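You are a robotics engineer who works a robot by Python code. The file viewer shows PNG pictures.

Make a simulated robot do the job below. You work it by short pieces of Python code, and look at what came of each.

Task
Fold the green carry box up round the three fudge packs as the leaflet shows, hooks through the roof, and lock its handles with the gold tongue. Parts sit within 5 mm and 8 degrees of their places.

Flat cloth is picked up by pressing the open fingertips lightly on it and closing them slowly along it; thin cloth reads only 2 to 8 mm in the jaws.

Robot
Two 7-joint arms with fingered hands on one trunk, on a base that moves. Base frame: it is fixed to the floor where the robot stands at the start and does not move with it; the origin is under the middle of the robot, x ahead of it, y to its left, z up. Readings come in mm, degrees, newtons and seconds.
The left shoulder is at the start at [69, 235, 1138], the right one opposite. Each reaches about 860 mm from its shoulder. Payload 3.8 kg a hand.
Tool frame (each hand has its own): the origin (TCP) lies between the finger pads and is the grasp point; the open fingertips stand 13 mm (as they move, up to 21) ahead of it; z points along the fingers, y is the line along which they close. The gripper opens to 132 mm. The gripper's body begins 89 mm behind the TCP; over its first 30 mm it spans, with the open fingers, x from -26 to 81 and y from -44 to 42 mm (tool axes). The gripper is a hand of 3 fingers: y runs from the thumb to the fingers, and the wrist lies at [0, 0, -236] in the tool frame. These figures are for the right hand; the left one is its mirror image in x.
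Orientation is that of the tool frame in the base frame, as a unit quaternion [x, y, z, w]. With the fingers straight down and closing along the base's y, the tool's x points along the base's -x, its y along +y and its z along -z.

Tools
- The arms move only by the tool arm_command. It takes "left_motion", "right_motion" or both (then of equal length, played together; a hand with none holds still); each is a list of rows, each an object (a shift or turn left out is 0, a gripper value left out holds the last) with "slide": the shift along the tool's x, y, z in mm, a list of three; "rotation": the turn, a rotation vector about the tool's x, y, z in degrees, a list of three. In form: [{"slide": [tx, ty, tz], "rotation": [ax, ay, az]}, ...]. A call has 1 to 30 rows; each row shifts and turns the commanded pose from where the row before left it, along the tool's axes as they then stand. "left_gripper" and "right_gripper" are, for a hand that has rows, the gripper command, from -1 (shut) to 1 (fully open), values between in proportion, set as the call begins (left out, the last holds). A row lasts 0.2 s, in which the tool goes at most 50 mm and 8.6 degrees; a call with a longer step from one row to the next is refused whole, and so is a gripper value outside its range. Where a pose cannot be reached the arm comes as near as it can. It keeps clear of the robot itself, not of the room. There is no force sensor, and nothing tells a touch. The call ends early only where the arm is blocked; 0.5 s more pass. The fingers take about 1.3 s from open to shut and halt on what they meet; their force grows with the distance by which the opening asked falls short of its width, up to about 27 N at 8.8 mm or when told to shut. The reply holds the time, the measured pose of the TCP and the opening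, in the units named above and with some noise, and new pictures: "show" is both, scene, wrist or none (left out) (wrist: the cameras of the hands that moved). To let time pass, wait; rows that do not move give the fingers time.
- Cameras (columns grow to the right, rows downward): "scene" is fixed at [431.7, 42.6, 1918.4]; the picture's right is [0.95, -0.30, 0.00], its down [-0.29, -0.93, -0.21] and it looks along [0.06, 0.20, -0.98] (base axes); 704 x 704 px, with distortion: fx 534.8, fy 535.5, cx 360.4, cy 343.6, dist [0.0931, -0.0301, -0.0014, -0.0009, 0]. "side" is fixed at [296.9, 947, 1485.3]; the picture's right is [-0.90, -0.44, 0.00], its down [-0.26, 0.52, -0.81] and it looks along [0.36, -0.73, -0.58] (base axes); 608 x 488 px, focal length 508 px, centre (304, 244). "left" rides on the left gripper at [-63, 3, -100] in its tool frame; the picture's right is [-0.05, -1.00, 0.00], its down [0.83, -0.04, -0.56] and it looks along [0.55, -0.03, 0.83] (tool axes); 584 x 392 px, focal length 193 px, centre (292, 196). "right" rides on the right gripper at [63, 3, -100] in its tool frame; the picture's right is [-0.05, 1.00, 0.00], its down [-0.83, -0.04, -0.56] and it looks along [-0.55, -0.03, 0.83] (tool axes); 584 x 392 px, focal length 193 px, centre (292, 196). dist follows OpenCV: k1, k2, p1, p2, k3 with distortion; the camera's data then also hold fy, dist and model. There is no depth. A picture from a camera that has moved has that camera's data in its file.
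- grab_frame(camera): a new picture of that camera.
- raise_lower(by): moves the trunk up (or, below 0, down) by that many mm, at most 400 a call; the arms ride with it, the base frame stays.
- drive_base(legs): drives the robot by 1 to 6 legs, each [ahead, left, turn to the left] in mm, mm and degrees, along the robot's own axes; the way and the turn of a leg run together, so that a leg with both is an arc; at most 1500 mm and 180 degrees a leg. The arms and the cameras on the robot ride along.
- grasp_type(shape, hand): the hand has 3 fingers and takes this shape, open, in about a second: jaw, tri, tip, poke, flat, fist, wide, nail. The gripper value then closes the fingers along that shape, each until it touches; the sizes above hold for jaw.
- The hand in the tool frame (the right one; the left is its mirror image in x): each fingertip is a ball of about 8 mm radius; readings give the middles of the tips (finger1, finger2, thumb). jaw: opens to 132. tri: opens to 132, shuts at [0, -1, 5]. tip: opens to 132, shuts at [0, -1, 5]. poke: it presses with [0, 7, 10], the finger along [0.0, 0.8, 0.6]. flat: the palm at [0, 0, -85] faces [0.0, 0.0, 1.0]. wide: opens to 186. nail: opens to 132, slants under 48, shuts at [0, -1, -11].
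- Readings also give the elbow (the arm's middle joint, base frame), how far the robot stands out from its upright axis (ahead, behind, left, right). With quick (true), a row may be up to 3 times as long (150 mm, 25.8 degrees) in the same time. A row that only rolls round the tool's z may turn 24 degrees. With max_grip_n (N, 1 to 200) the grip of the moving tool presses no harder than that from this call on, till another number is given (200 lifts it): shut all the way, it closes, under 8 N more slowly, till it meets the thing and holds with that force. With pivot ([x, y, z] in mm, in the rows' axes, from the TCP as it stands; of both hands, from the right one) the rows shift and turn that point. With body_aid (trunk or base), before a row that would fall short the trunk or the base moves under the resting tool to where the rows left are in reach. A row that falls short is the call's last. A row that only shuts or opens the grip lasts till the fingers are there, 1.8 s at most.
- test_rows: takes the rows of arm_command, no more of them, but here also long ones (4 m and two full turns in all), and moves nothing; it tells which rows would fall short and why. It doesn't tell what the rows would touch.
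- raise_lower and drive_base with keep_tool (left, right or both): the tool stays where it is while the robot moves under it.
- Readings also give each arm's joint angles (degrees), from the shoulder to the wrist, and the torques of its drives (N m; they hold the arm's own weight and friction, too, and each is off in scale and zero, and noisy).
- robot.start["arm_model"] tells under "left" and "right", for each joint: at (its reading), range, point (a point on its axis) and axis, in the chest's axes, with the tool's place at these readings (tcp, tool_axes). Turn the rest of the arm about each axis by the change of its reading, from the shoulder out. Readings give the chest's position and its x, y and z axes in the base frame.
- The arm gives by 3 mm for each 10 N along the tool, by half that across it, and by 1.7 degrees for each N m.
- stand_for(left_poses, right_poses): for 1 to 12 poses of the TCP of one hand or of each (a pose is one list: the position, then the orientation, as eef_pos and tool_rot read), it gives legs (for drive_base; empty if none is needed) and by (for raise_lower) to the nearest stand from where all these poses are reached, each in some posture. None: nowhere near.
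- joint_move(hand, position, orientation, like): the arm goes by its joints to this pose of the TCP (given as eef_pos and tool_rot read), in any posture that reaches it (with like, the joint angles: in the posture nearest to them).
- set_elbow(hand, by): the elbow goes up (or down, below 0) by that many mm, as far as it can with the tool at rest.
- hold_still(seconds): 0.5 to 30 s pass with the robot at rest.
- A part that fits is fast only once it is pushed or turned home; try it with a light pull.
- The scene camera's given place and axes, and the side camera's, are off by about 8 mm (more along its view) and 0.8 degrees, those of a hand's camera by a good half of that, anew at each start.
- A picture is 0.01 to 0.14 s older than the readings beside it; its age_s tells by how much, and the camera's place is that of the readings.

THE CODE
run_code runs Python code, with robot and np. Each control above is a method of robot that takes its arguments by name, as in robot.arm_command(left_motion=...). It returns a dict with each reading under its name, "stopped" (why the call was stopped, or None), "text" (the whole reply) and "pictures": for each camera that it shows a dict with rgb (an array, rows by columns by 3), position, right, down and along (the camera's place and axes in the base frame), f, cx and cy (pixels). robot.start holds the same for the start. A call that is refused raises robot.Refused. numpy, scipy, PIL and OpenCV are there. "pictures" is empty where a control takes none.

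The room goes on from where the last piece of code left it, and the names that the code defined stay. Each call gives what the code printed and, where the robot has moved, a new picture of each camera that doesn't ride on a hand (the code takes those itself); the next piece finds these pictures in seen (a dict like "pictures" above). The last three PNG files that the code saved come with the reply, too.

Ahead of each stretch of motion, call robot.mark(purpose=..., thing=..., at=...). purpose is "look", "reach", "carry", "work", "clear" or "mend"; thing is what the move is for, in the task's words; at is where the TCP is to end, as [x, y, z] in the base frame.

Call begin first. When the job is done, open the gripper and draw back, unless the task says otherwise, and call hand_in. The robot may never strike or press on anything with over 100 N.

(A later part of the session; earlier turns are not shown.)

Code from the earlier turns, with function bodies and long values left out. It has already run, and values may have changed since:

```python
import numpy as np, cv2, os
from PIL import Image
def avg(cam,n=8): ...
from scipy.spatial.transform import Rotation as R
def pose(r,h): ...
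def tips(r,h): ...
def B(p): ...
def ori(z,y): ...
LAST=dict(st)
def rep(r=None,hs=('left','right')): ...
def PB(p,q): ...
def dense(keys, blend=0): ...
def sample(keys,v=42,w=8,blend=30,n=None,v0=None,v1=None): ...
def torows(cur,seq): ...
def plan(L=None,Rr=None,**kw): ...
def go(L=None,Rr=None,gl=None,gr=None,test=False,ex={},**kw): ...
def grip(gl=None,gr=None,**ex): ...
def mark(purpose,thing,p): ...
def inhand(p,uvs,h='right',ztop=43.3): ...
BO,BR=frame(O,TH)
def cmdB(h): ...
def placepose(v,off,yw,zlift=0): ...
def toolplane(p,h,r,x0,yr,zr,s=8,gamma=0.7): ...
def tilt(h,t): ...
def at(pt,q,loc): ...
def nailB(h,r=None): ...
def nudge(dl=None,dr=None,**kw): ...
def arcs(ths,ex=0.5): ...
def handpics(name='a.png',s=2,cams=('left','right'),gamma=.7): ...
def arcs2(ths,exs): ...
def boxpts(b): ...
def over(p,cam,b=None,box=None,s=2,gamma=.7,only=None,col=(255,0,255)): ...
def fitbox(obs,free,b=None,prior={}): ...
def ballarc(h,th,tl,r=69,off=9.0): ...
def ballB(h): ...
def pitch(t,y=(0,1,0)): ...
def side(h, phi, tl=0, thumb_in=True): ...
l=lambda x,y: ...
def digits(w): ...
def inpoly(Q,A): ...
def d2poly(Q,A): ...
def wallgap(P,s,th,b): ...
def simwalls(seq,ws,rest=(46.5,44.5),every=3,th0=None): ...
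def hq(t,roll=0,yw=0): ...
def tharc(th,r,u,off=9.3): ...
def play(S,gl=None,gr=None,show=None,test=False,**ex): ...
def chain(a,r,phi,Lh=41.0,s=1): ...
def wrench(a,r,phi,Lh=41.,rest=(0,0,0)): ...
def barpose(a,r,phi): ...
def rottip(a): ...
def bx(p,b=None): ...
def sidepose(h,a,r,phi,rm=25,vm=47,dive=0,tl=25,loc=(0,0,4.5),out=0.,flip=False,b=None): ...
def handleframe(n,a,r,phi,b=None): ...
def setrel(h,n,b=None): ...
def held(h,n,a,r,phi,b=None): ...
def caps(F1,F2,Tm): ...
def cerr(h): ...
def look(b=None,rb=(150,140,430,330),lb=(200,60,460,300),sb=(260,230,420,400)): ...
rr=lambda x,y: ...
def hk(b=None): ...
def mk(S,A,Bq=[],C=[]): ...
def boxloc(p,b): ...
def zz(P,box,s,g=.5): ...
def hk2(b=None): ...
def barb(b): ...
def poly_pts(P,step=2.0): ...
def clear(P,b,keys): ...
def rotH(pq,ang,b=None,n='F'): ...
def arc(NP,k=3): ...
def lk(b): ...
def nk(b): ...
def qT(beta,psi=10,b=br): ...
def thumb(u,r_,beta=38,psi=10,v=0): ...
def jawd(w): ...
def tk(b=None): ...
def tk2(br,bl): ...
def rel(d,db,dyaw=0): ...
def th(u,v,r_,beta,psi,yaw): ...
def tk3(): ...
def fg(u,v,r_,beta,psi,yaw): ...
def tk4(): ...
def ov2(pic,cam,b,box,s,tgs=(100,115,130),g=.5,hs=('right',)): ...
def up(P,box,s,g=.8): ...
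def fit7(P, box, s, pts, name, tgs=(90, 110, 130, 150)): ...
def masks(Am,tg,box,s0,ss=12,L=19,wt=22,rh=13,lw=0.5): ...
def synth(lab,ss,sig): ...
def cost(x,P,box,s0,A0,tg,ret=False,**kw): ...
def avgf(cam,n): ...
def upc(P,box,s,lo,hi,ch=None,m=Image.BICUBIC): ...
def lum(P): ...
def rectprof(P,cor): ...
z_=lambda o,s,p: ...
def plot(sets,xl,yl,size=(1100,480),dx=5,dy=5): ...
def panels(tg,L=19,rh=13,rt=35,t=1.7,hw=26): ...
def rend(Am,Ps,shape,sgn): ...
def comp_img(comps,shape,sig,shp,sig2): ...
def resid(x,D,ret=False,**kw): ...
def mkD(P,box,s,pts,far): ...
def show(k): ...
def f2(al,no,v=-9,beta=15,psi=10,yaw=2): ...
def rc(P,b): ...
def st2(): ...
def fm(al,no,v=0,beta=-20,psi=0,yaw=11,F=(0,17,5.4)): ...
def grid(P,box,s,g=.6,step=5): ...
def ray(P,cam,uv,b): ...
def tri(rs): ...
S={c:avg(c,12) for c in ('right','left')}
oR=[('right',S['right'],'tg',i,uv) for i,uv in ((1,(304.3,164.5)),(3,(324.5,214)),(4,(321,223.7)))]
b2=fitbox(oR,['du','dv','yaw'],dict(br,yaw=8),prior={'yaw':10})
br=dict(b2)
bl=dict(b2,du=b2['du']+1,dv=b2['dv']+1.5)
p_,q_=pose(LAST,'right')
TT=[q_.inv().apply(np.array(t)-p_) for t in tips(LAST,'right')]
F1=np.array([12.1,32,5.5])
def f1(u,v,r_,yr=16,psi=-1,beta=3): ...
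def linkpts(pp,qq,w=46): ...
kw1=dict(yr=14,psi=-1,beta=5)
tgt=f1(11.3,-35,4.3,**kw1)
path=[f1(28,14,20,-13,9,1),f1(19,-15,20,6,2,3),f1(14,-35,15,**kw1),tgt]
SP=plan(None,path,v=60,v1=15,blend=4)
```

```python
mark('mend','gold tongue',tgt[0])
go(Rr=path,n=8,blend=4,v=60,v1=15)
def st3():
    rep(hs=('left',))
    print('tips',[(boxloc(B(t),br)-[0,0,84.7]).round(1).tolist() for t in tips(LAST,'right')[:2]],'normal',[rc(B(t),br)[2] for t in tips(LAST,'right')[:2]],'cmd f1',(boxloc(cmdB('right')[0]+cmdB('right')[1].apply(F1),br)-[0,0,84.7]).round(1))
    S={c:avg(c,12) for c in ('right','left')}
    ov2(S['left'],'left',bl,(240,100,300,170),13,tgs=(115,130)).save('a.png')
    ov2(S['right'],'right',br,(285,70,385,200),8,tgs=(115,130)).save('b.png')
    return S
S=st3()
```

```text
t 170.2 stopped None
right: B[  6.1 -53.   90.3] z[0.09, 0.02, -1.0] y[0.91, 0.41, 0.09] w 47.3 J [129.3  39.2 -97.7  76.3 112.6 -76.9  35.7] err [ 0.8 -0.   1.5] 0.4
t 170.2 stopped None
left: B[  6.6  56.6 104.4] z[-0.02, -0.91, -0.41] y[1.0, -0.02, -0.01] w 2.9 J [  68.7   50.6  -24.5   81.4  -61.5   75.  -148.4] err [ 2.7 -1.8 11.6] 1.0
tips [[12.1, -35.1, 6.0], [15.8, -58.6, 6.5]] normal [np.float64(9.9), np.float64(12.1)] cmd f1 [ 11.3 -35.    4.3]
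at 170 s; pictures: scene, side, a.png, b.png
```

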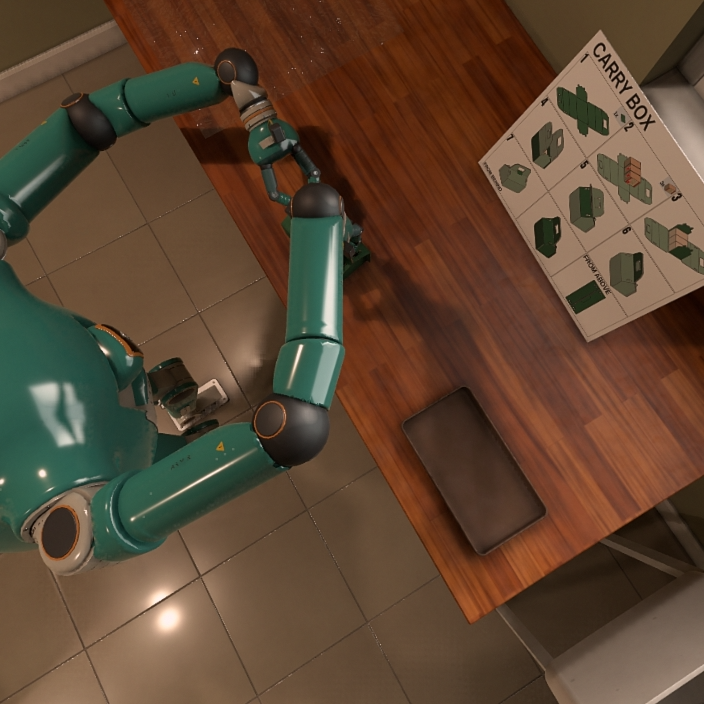

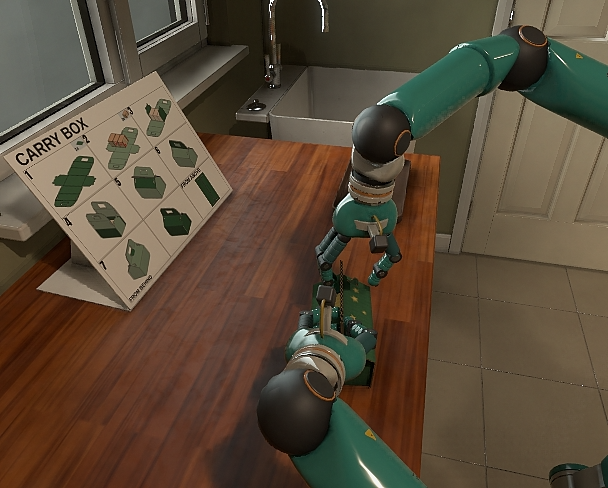

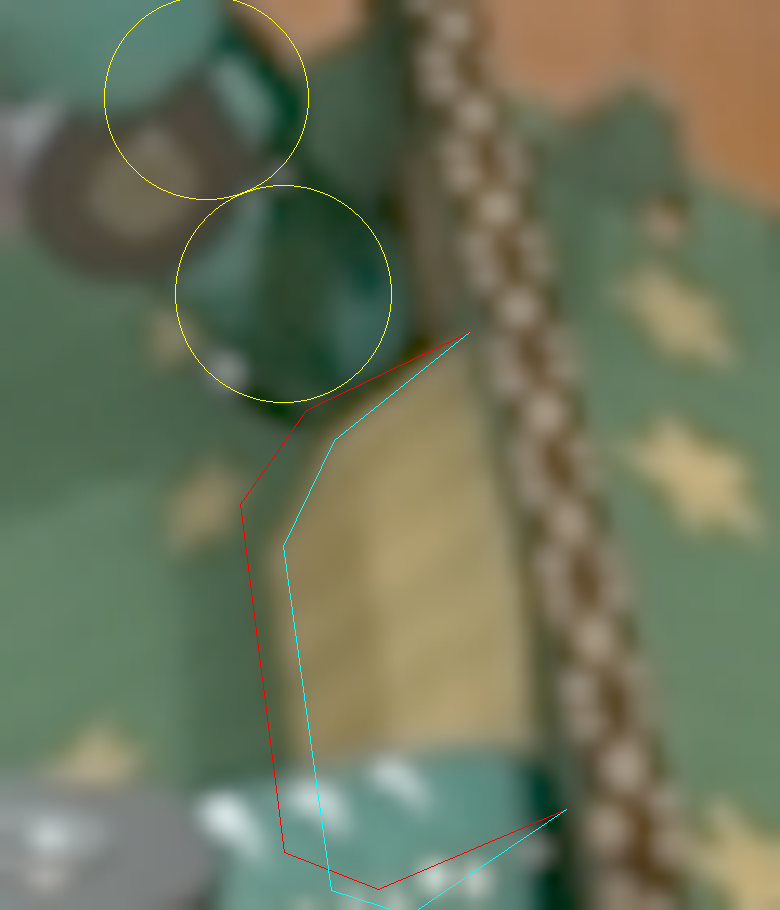

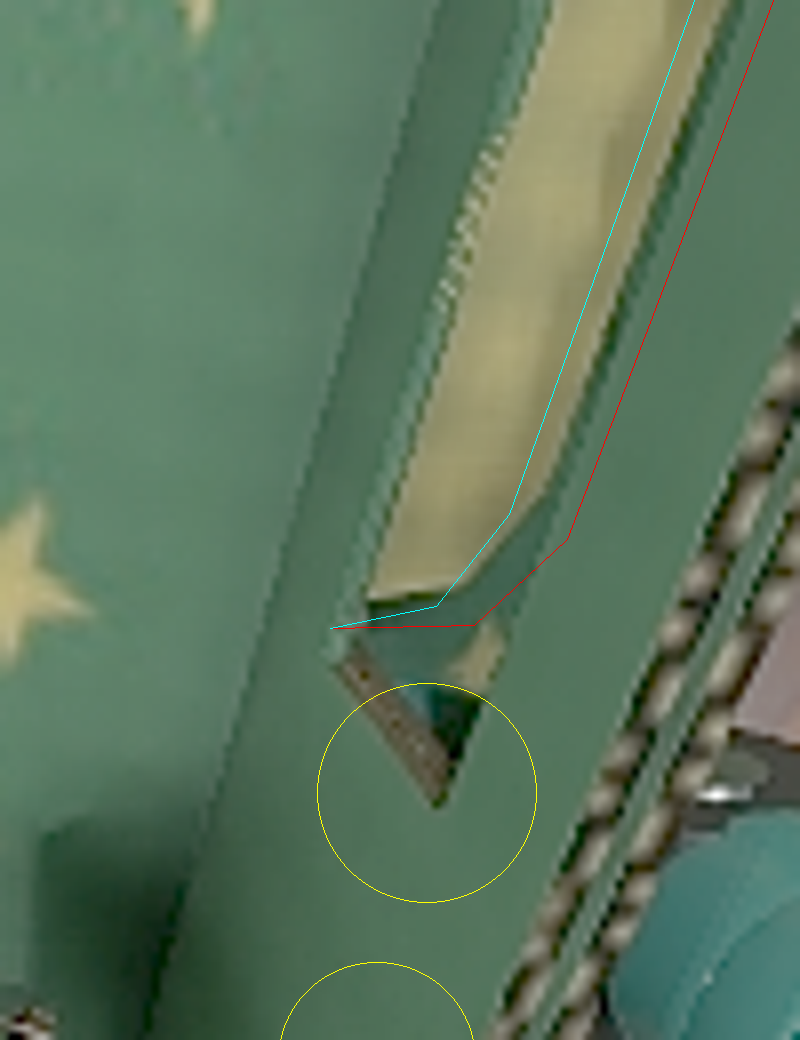

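```python
tgt=f1(11.3,-22,3.6,**kw1)
mark('mend','gold tongue',tgt[0])
Sprev=S
go(Rr=[f1(11.3,-31,3.6,**kw1),tgt],n=5,blend=1)
S=st3()
Image.fromarray(np.hstack([zz(Sprev['left'],(245,110,290,170),14,.6),zz(S['left'],(245,110,290,170),14,.6)])).save('c.png')
```

```text
t 171.5 stopped None
right: B[  3.9 -43.9  91.1] z[0.09, 0.02, -1.0] y[0.91, 0.4, 0.09] w 46.9 J [129.3  37.7 -97.3  75.1 112.5 -77.3  36.4] err [ 0.9 -3.8  3. ] 0.4
t 171.5 stopped None
left: B[  6.7  56.5 104.4] z[-0.02, -0.91, -0.41] y[1.0, -0.02, -0.01] w 2.9 J [  68.7   50.7  -24.4   81.3  -61.5   75.  -148.4] err [ 2.8 -2.  11.6] 0.8
tips [[9.3, -26.3, 7.0], [15.2, -49.5, 7.3]] normal [np.float64(9.4), np.float64(12.5)] cmd f1 [ 11.3 -22.    3.6]
at 172 s; pictures: scene, side, a.png, b.png, c.png
```

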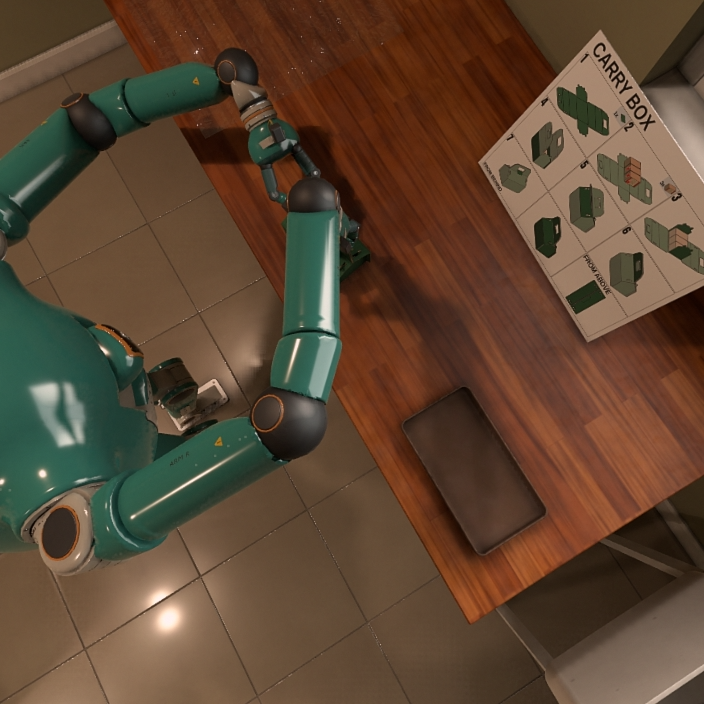

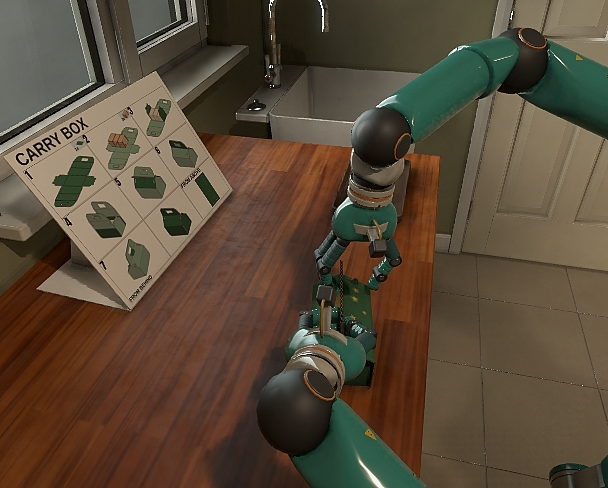

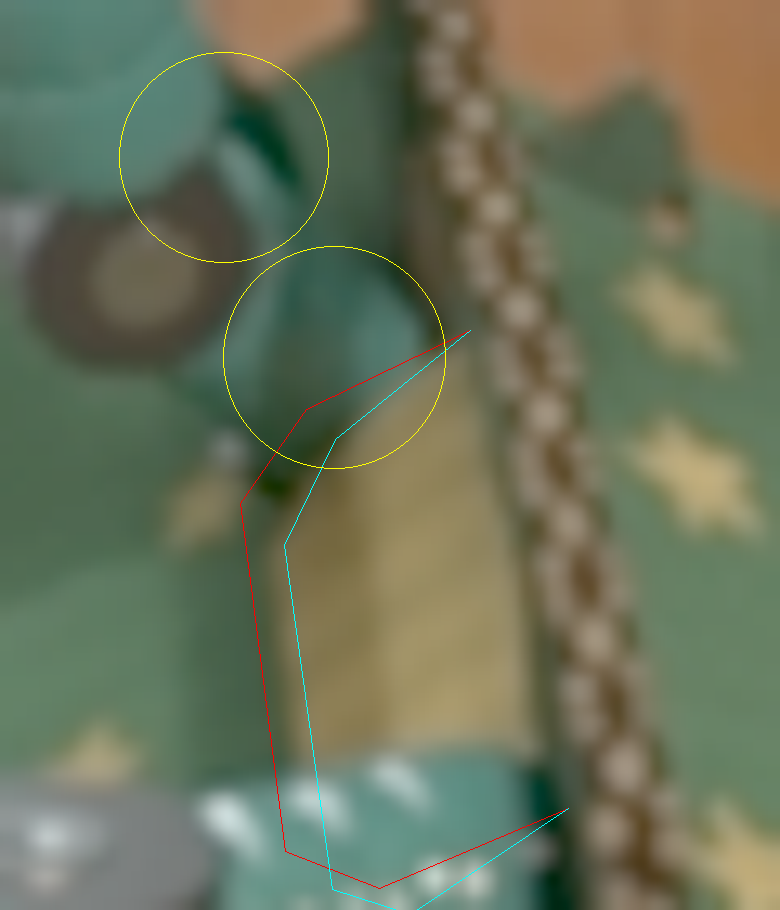

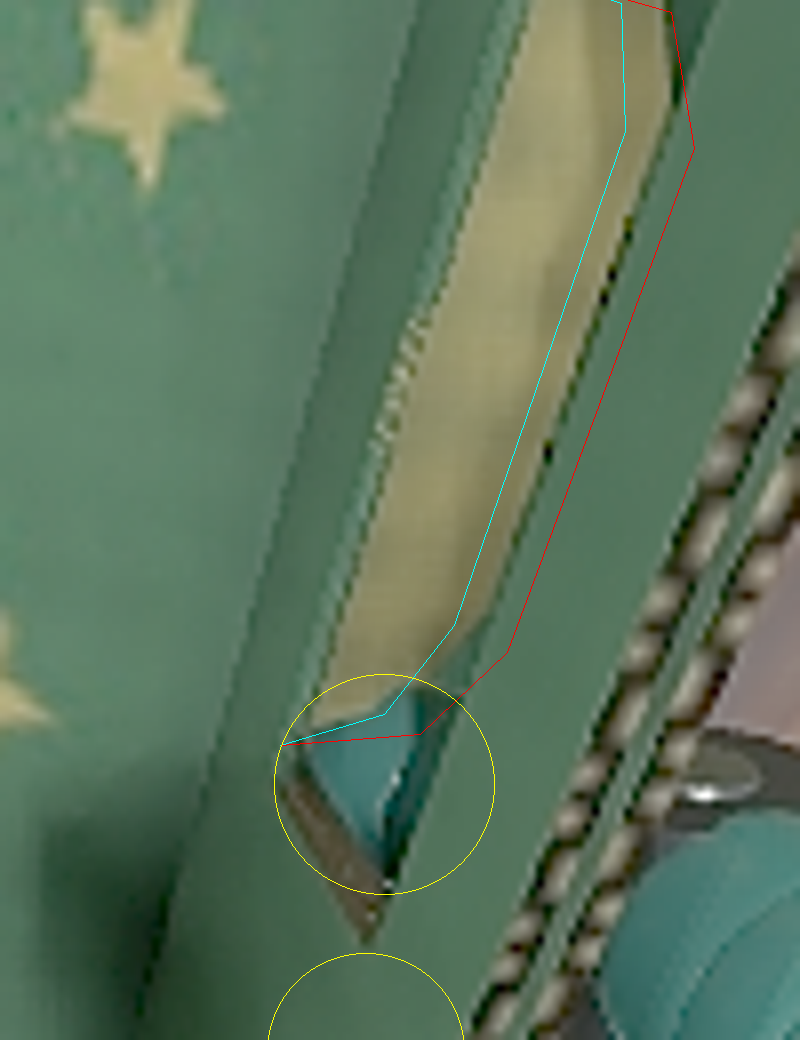

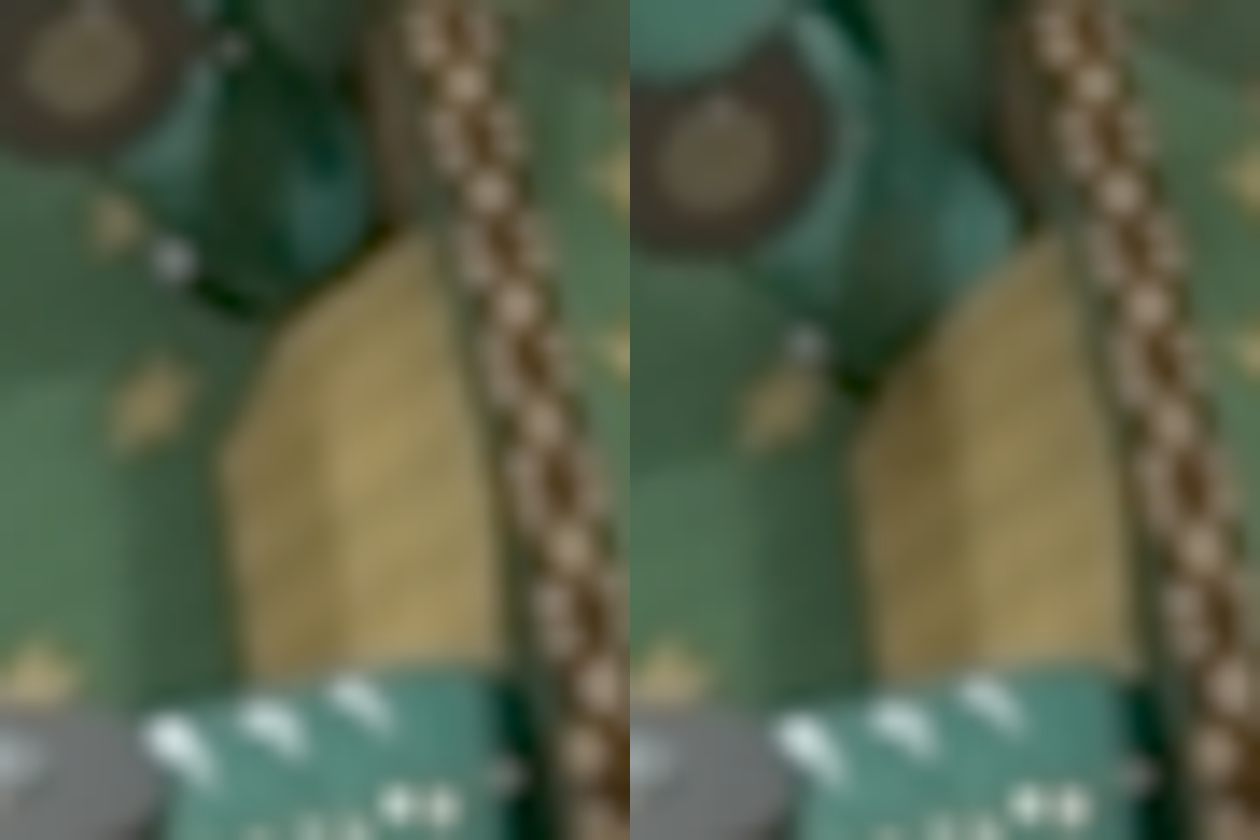

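```python
tgt=f1(14.8,-21.5,7.8,**kw1)
mark('mend','gold tongue',tgt[0])
Sprev=S
go(Rr=[tgt],n=3)
S=st3()
Image.fromarray(np.hstack([zz(Sprev['left'],(245,110,290,170),14,.6),zz(S['left'],(245,110,290,170),14,.6)])).save('c.png')
```

```text
t 172.4 stopped None
right: B[  6.6 -40.   94.8] z[0.09, 0.02, -1.0] y[0.91, 0.4, 0.09] w 46.9 J [129.5  37.  -96.9  73.6 112.9 -78.   35.7] err [ 0.2 -0.9  2.5] 0.2
t 172.4 stopped None
left: B[  6.7  56.7 104.4] z[-0.02, -0.91, -0.41] y[1.0, -0.02, -0.01] w 2.9 J [  68.7   50.6  -24.5   81.3  -61.5   75.  -148.4] err [ 2.8 -1.8 11.6] 0.7
tips [[15.2, -22.7, 9.9], [18.6, -45.9, 10.9]] normal [np.float64(14.9), np.float64(17.4)] cmd f1 [ 14.8 -21.5   7.8]
at 172 s; pictures: scene, side, a.png, b.png, c.png
```

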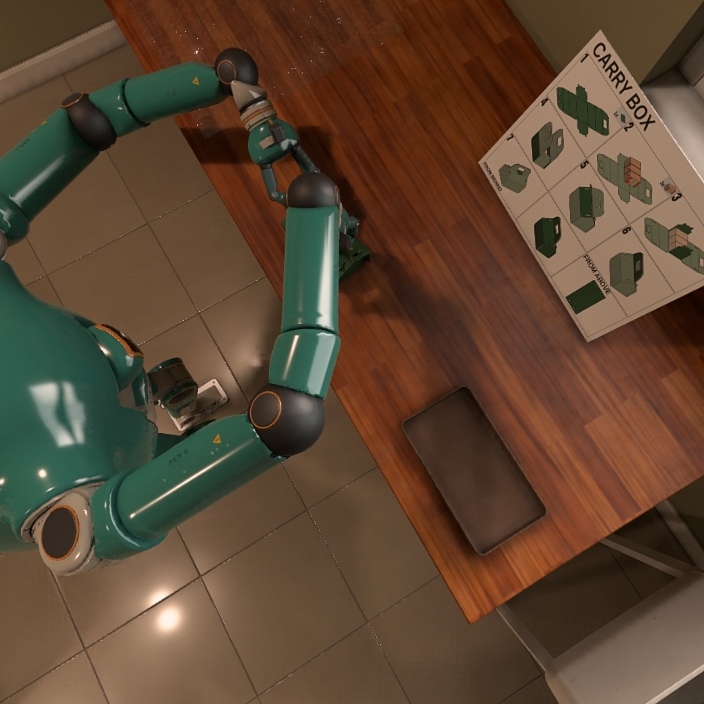

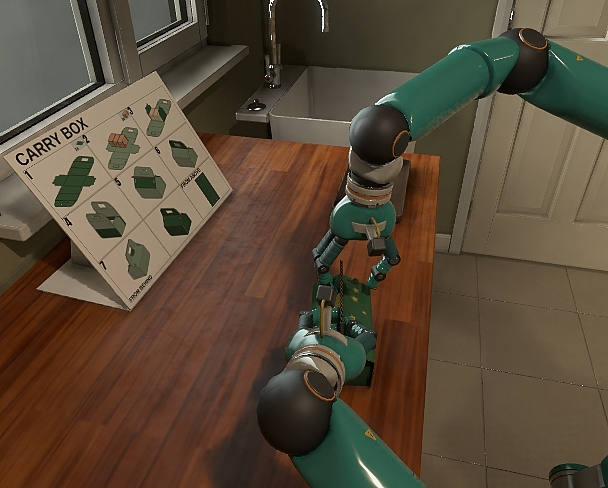

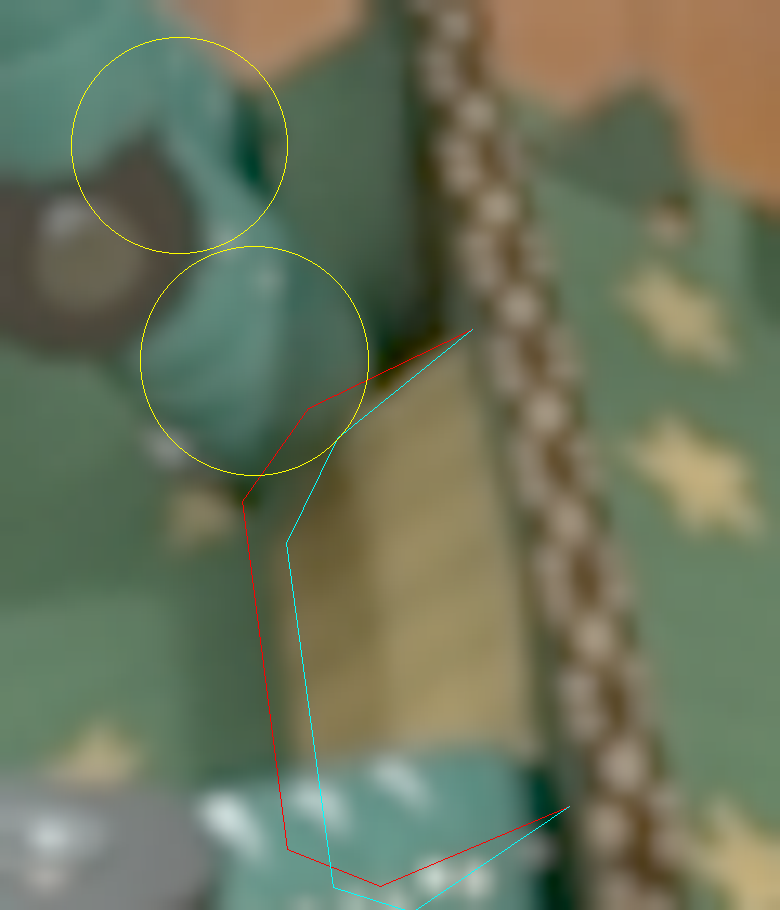

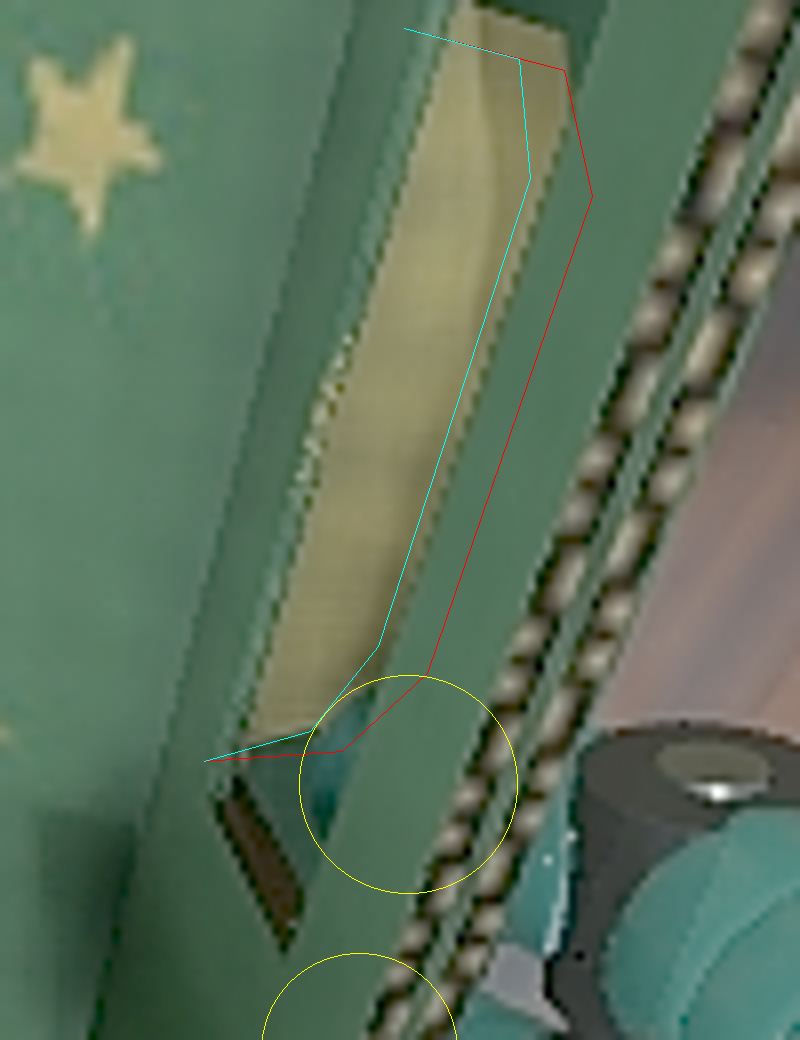

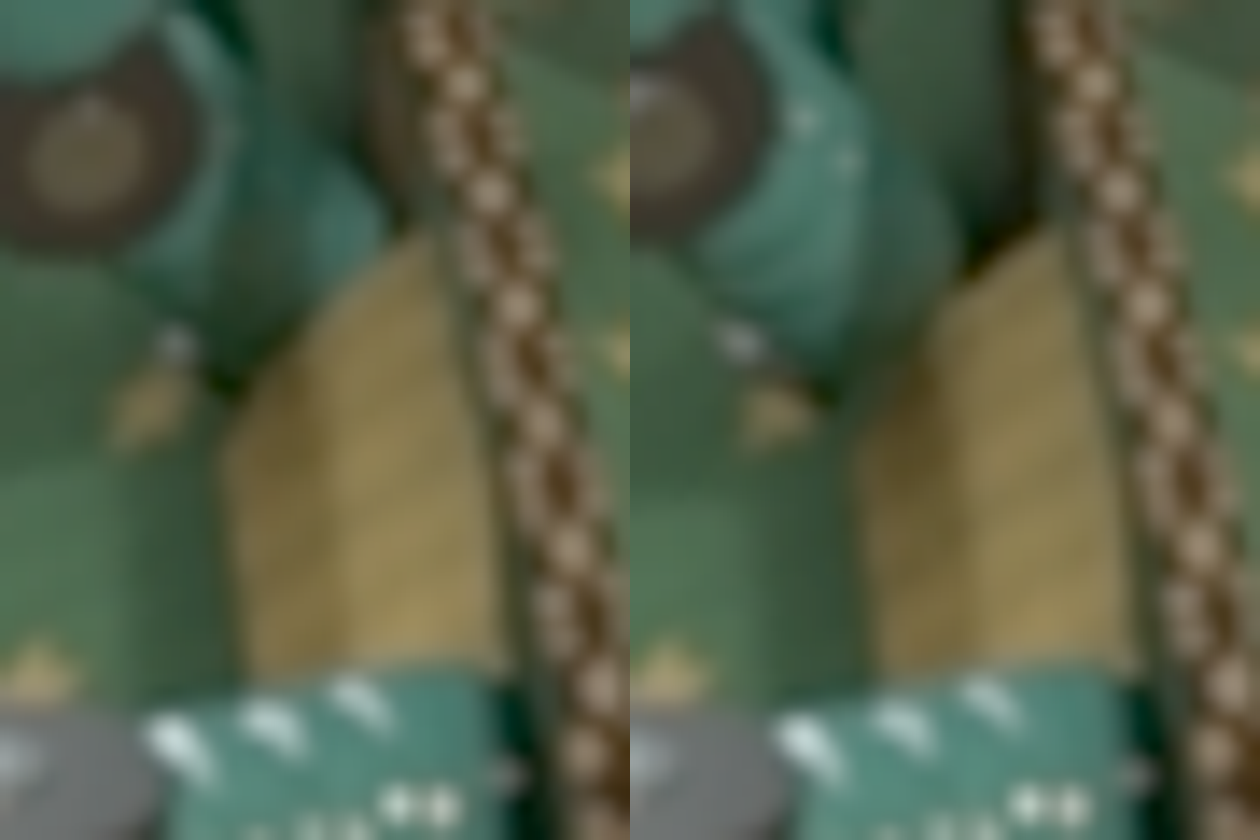

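```python
sh=R.from_euler('z',br['yaw'],degrees=True).apply([1.9,1.0,0])
br=dict(br,du=br['du']+sh[0],dv=br['dv']+sh[1],tg=127)
print((boxloc(B(tips(LAST,'right')[0]),br)-[0,0,84.7]).round(1))
tgt=f1(11.6,-18.5,2.6,**kw1)
mark('mend','gold tongue',tgt[0])
Sprev=S
go(Rr=[f1(12.5,-34,7,**kw1),f1(11.6,-33,2.9,**kw1),tgt],n=9,blend=1)
S=st3()
Image.fromarray(np.hstack([zz(Sprev['left'],(245,110,290,170),14,.6),zz(S['left'],(245,110,290,170),14,.6)])).save('c.png')
```

```text
[ 13.3 -23.7   9.9]
t 174.6 stopped None
right: B[  6.1 -39.1  88.9] z[0.1, 0.02, -1.0] y[0.91, 0.4, 0.1] w 47.5 J [129.3  36.5 -98.   73.9 113.  -76.7  36.5] err [ 1.7 -3.7  1.8] 0.8
t 174.6 stopped None
left: B[  6.7  56.7 104.4] z[-0.02, -0.91, -0.41] y[1.0, -0.02, -0.01] w 2.9 J [  68.5   50.5  -24.5   81.1  -61.5   75.1 -148.7] err [ 2.8 -1.8 11.6] 0.6
tips [[14.0, -22.6, 4.3], [16.3, -46.3, 5.2]] normal [np.float64(9.4), np.float64(11.3)] cmd f1 [ 11.6 -18.5   2.6]
at 175 s; pictures: scene, side, a.png, b.png, c.png
```

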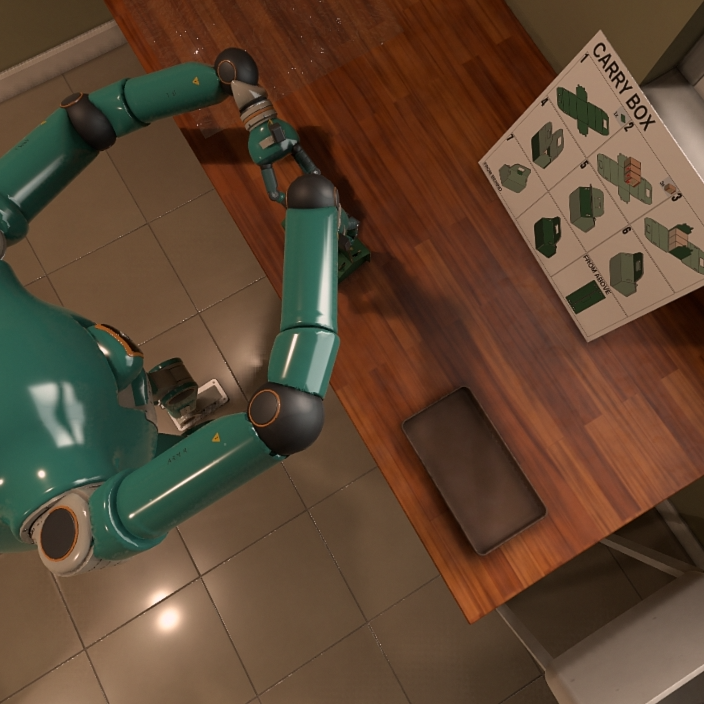

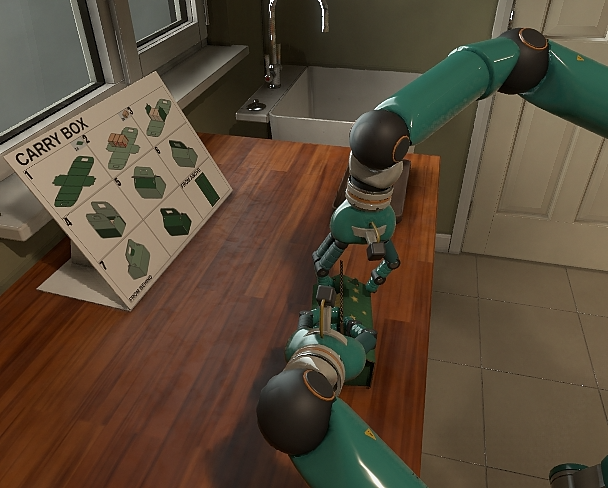

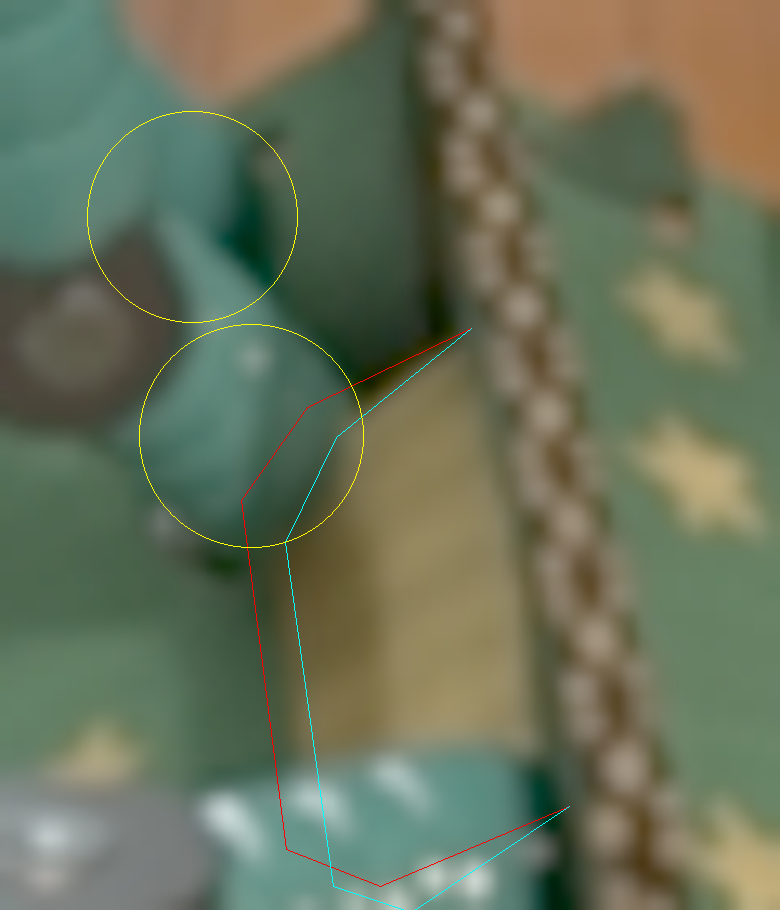

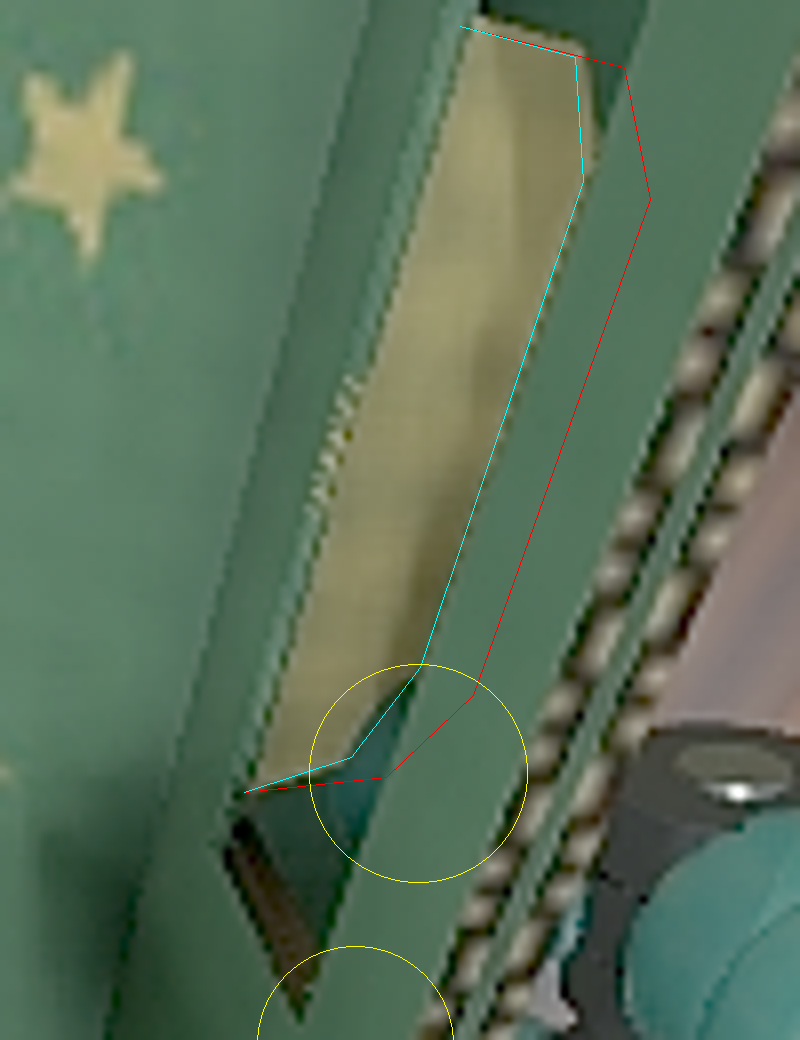

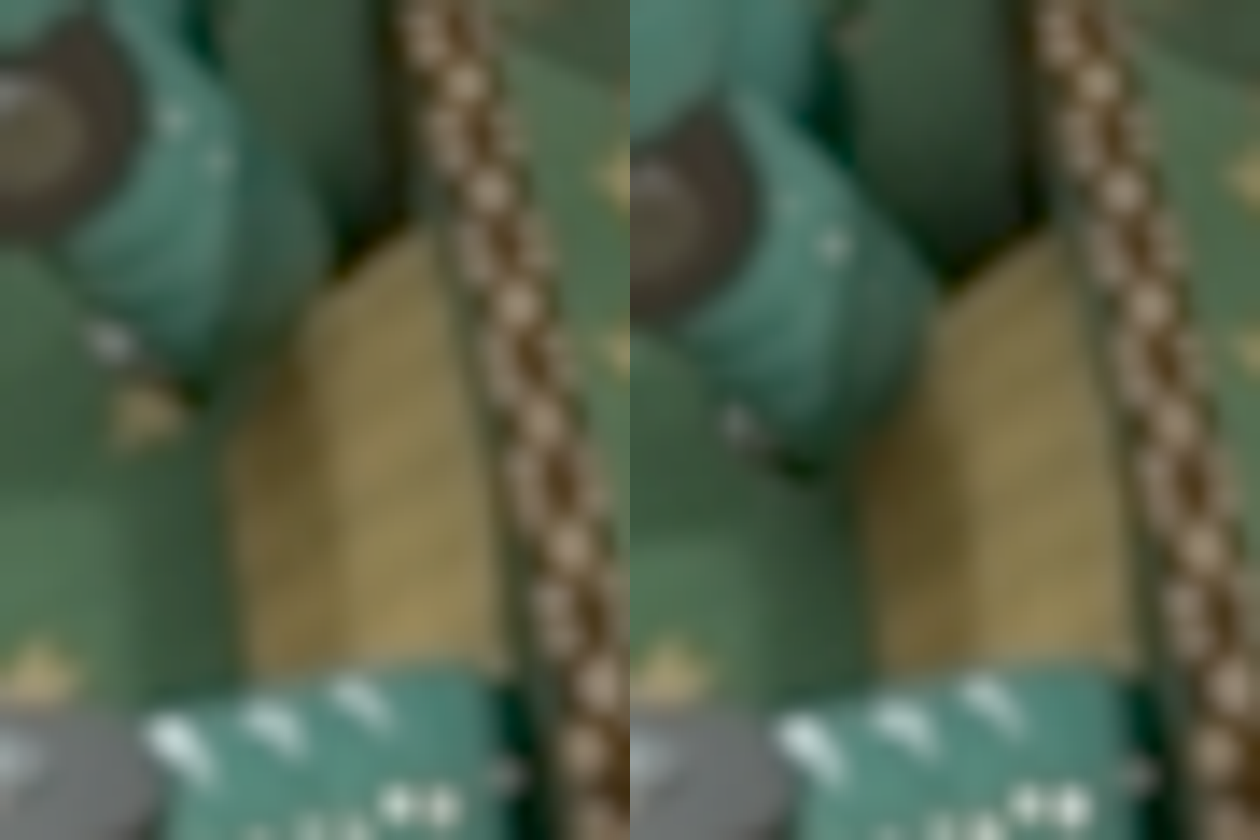

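```python
tgt=f1(10.2,-14,3.0,**kw1)
mark('mend','gold tongue',tgt[0])
Sprev=S
go(Rr=[tgt],n=2)
S=st3()
Image.fromarray(np.hstack([zz(Sprev['left'],(245,110,290,170),14,.6),zz(S['left'],(245,110,290,170),14,.6)])).save('c.png')
```

```text
t 175.5 stopped None
right: B[  4.6 -31.2  92.2] z[0.09, 0.02, -1.0] y[0.91, 0.4, 0.09] w 47.9 J [129.6  35.9 -97.6  73.5 113.3 -77.1  36.7] err [ 2.3 -0.1  4.7] 0.5
t 175.5 stopped None
left: B[  6.7  56.8 104.3] z[-0.02, -0.91, -0.41] y[1.0, -0.02, -0.01] w 2.9 J [  68.5   50.5  -24.6   81.1  -61.5   75.  -148.6] err [ 2.7 -1.6 11.5] 0.9
tips [[13.8, -14.5, 7.6], [16.1, -38.2, 8.4]] normal [np.float64(12.1), np.float64(13.9)] cmd f1 [ 10.2 -14.    3. ]
at 175 s; pictures: scene, side, a.png, b.png, c.png
```

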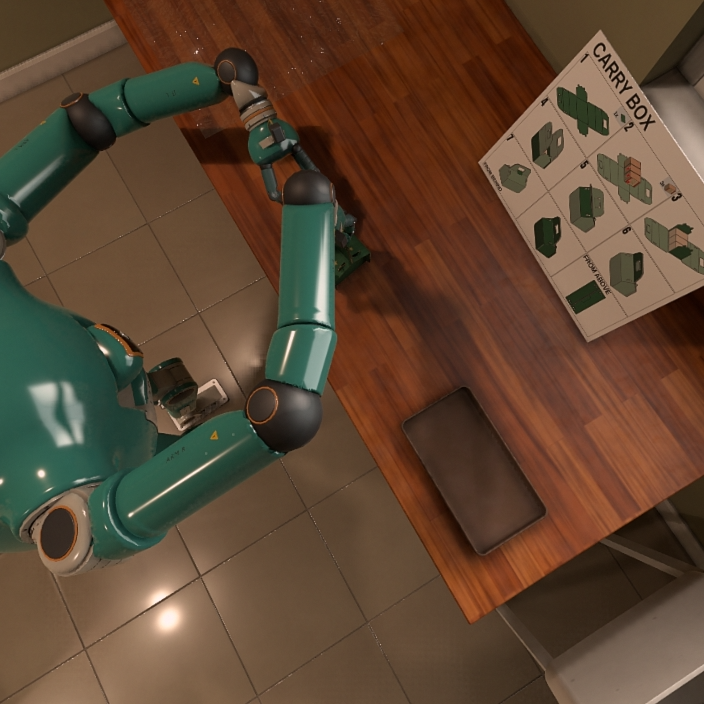

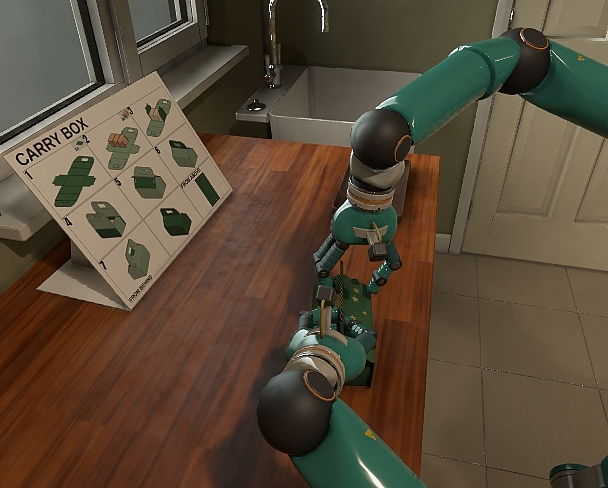

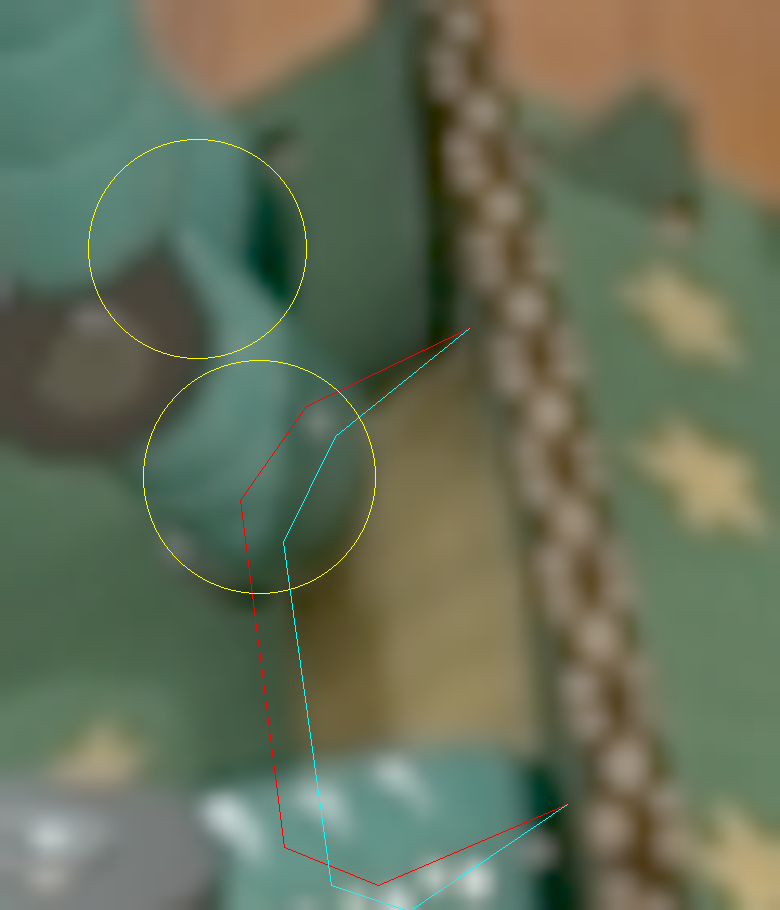

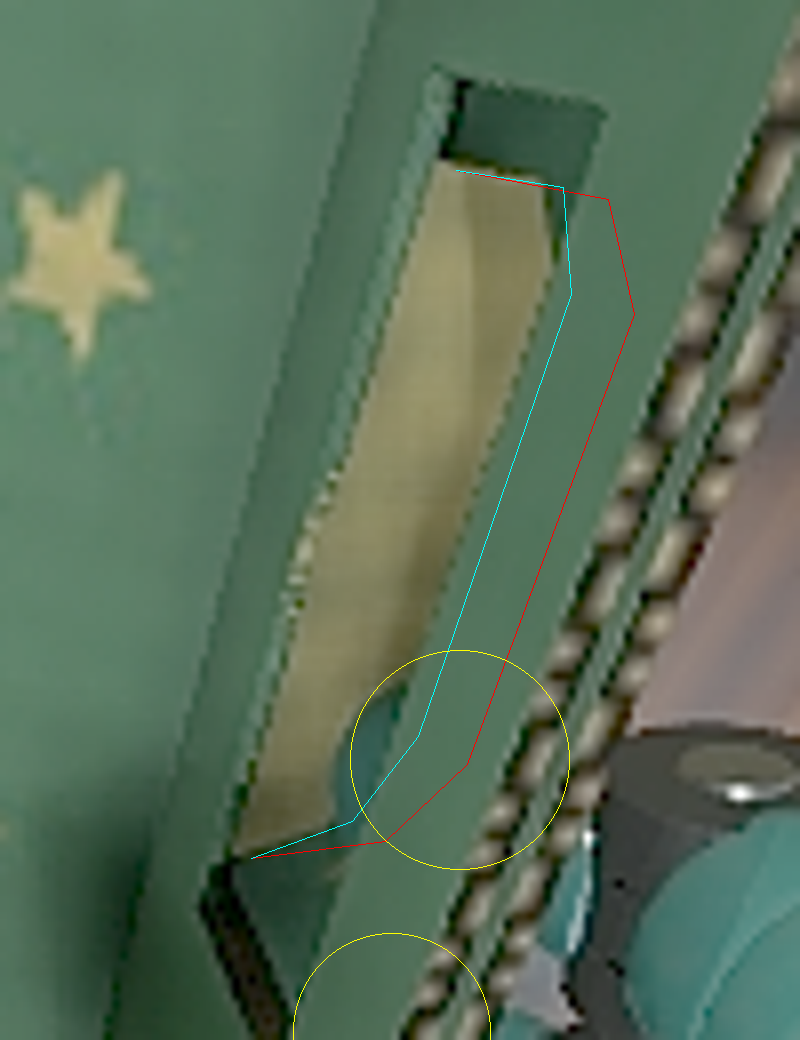

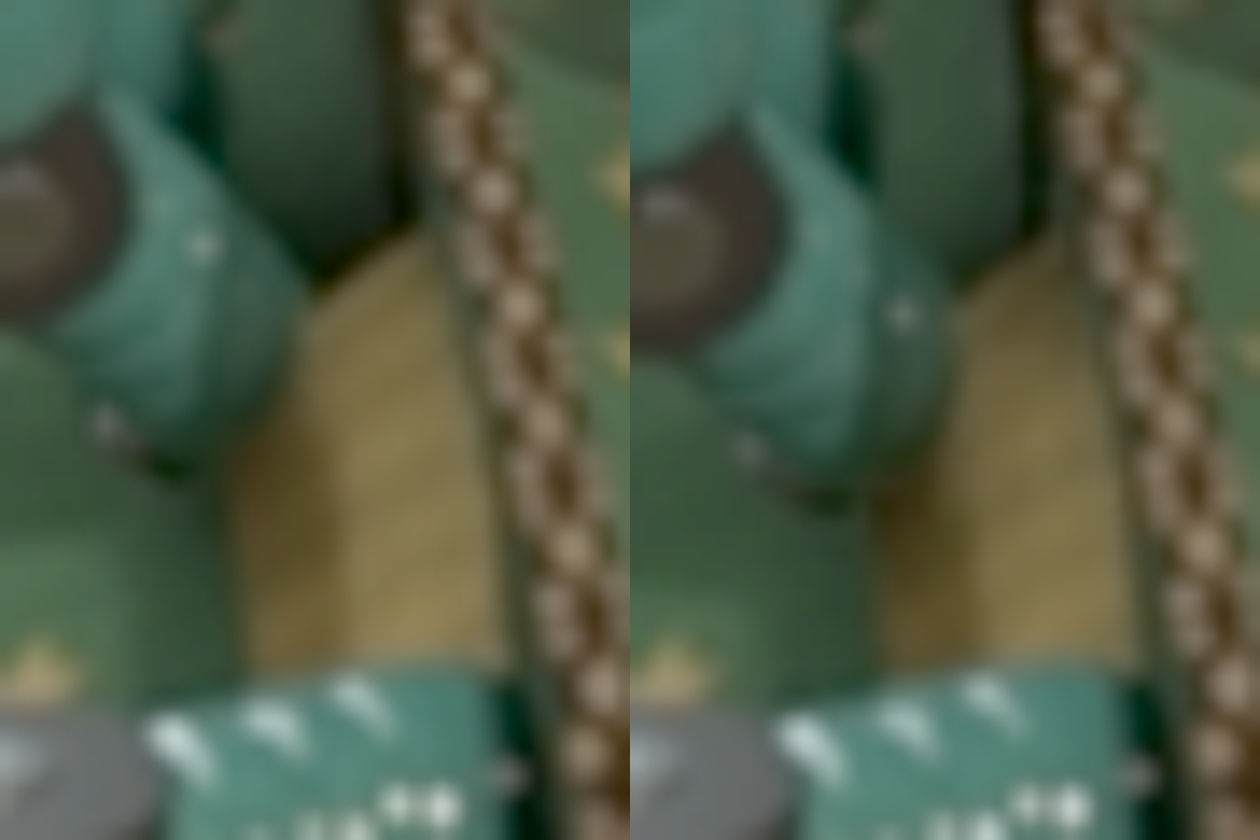

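```python
def rotbox(pq,ang,pt=(0,0,84.7)):
    p,q=pq; ax=R.from_euler('z',br['yaw'],degrees=True).apply([0,1,0]); Rr_=R.from_rotvec(ax*np.radians(ang)); c=bx(list(pt),br)
    return c+Rr_.apply(p-c),Rr_*q
def pin(u,r_,v=0,beta=-5,psi=0,yr=0):
    # u,r_: place of the midpoint between the thumb ball and the finger balls
    be=np.radians(beta); qq=R.from_euler('z',br['yaw']+yr,degrees=True)*R.from_euler('x',psi,degrees=True)*ori([np.sin(be),0,-np.cos(be)],[np.cos(be),0,np.sin(be)])
    return at(bx([u,v,84.7+r_],br),qq,np.array([0,0,5.]))
L0=cmdB('left'); Lt=rotbox(L0,-13)
print(L0[0].round(1),Lt[0].round(1))
go(L=[Lt],test=True)
for beta,psi,v in ((-3,0,0),(-6,0,0),(-6,1.5,-2),(-9,1.5,-2)):
    p,q=pin(4,1,v,beta,psi)
    print(beta,psi,v,'rcam in left',Lt[1].inv().apply(p+q.apply([81,3,-95])-Lt[0]-[0,0,11]).round(0))
    go(Rr=[pin(2,16,-10,0,0),(p,q)],test=True)
print(LAST['trunk travel left (down, up)'],LAST['chest position'],LAST['right_elbow'])
```

```text
[ 3.9 58.4 92.8] [ 1.5 58.  92.2]
2 rows; every row is in reach
left fingertips at the last pose, as now bent (base frame): [[479.0, 483.0, 1010.0], [478.0, 494.0, 988.0], [463.0, 486.0, 996.0]]
-3 0 0 rcam in left [-53.  26. -61.]
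3 rows; every row is in reach
right fingertips at the last pose, as now bent (base frame): [[523.0, 467.0, 986.0], [530.0, 444.0, 987.0], [468.0, 430.0, 991.0]]
-6 0 0 rcam in left [-51.  31. -61.]
3 rows; every row is in reach
right fingertips at the last pose, as now bent (base frame): [[523.0, 467.0, 984.0], [530.0, 444.0, 985.0], [468.0, 430.0, 993.0]]
-6 1.5 -2 rcam in left [-55.  32. -58.]
3 rows; every row is in reach
right fingertips at the last pose, as now bent (base frame): [[524.0, 465.0, 984.0], [530.0, 442.0, 985.0], [469.0, 428.0, 993.0]]
-9 1.5 -2 rcam in left [-53.  37. -58.]
4 rows; every row is in reach
right fingertips at the last pose, as now bent (base frame): [[523.0, 465.0, 982.0], [530.0, 442.0, 983.0], [469.0, 429.0, 994.0]]
[-425.0, 57.0] [-33.2, 279.6, 1130.5] [362.3, 119.6, 1263.5]
at 175 s; pictures: scene, side
```

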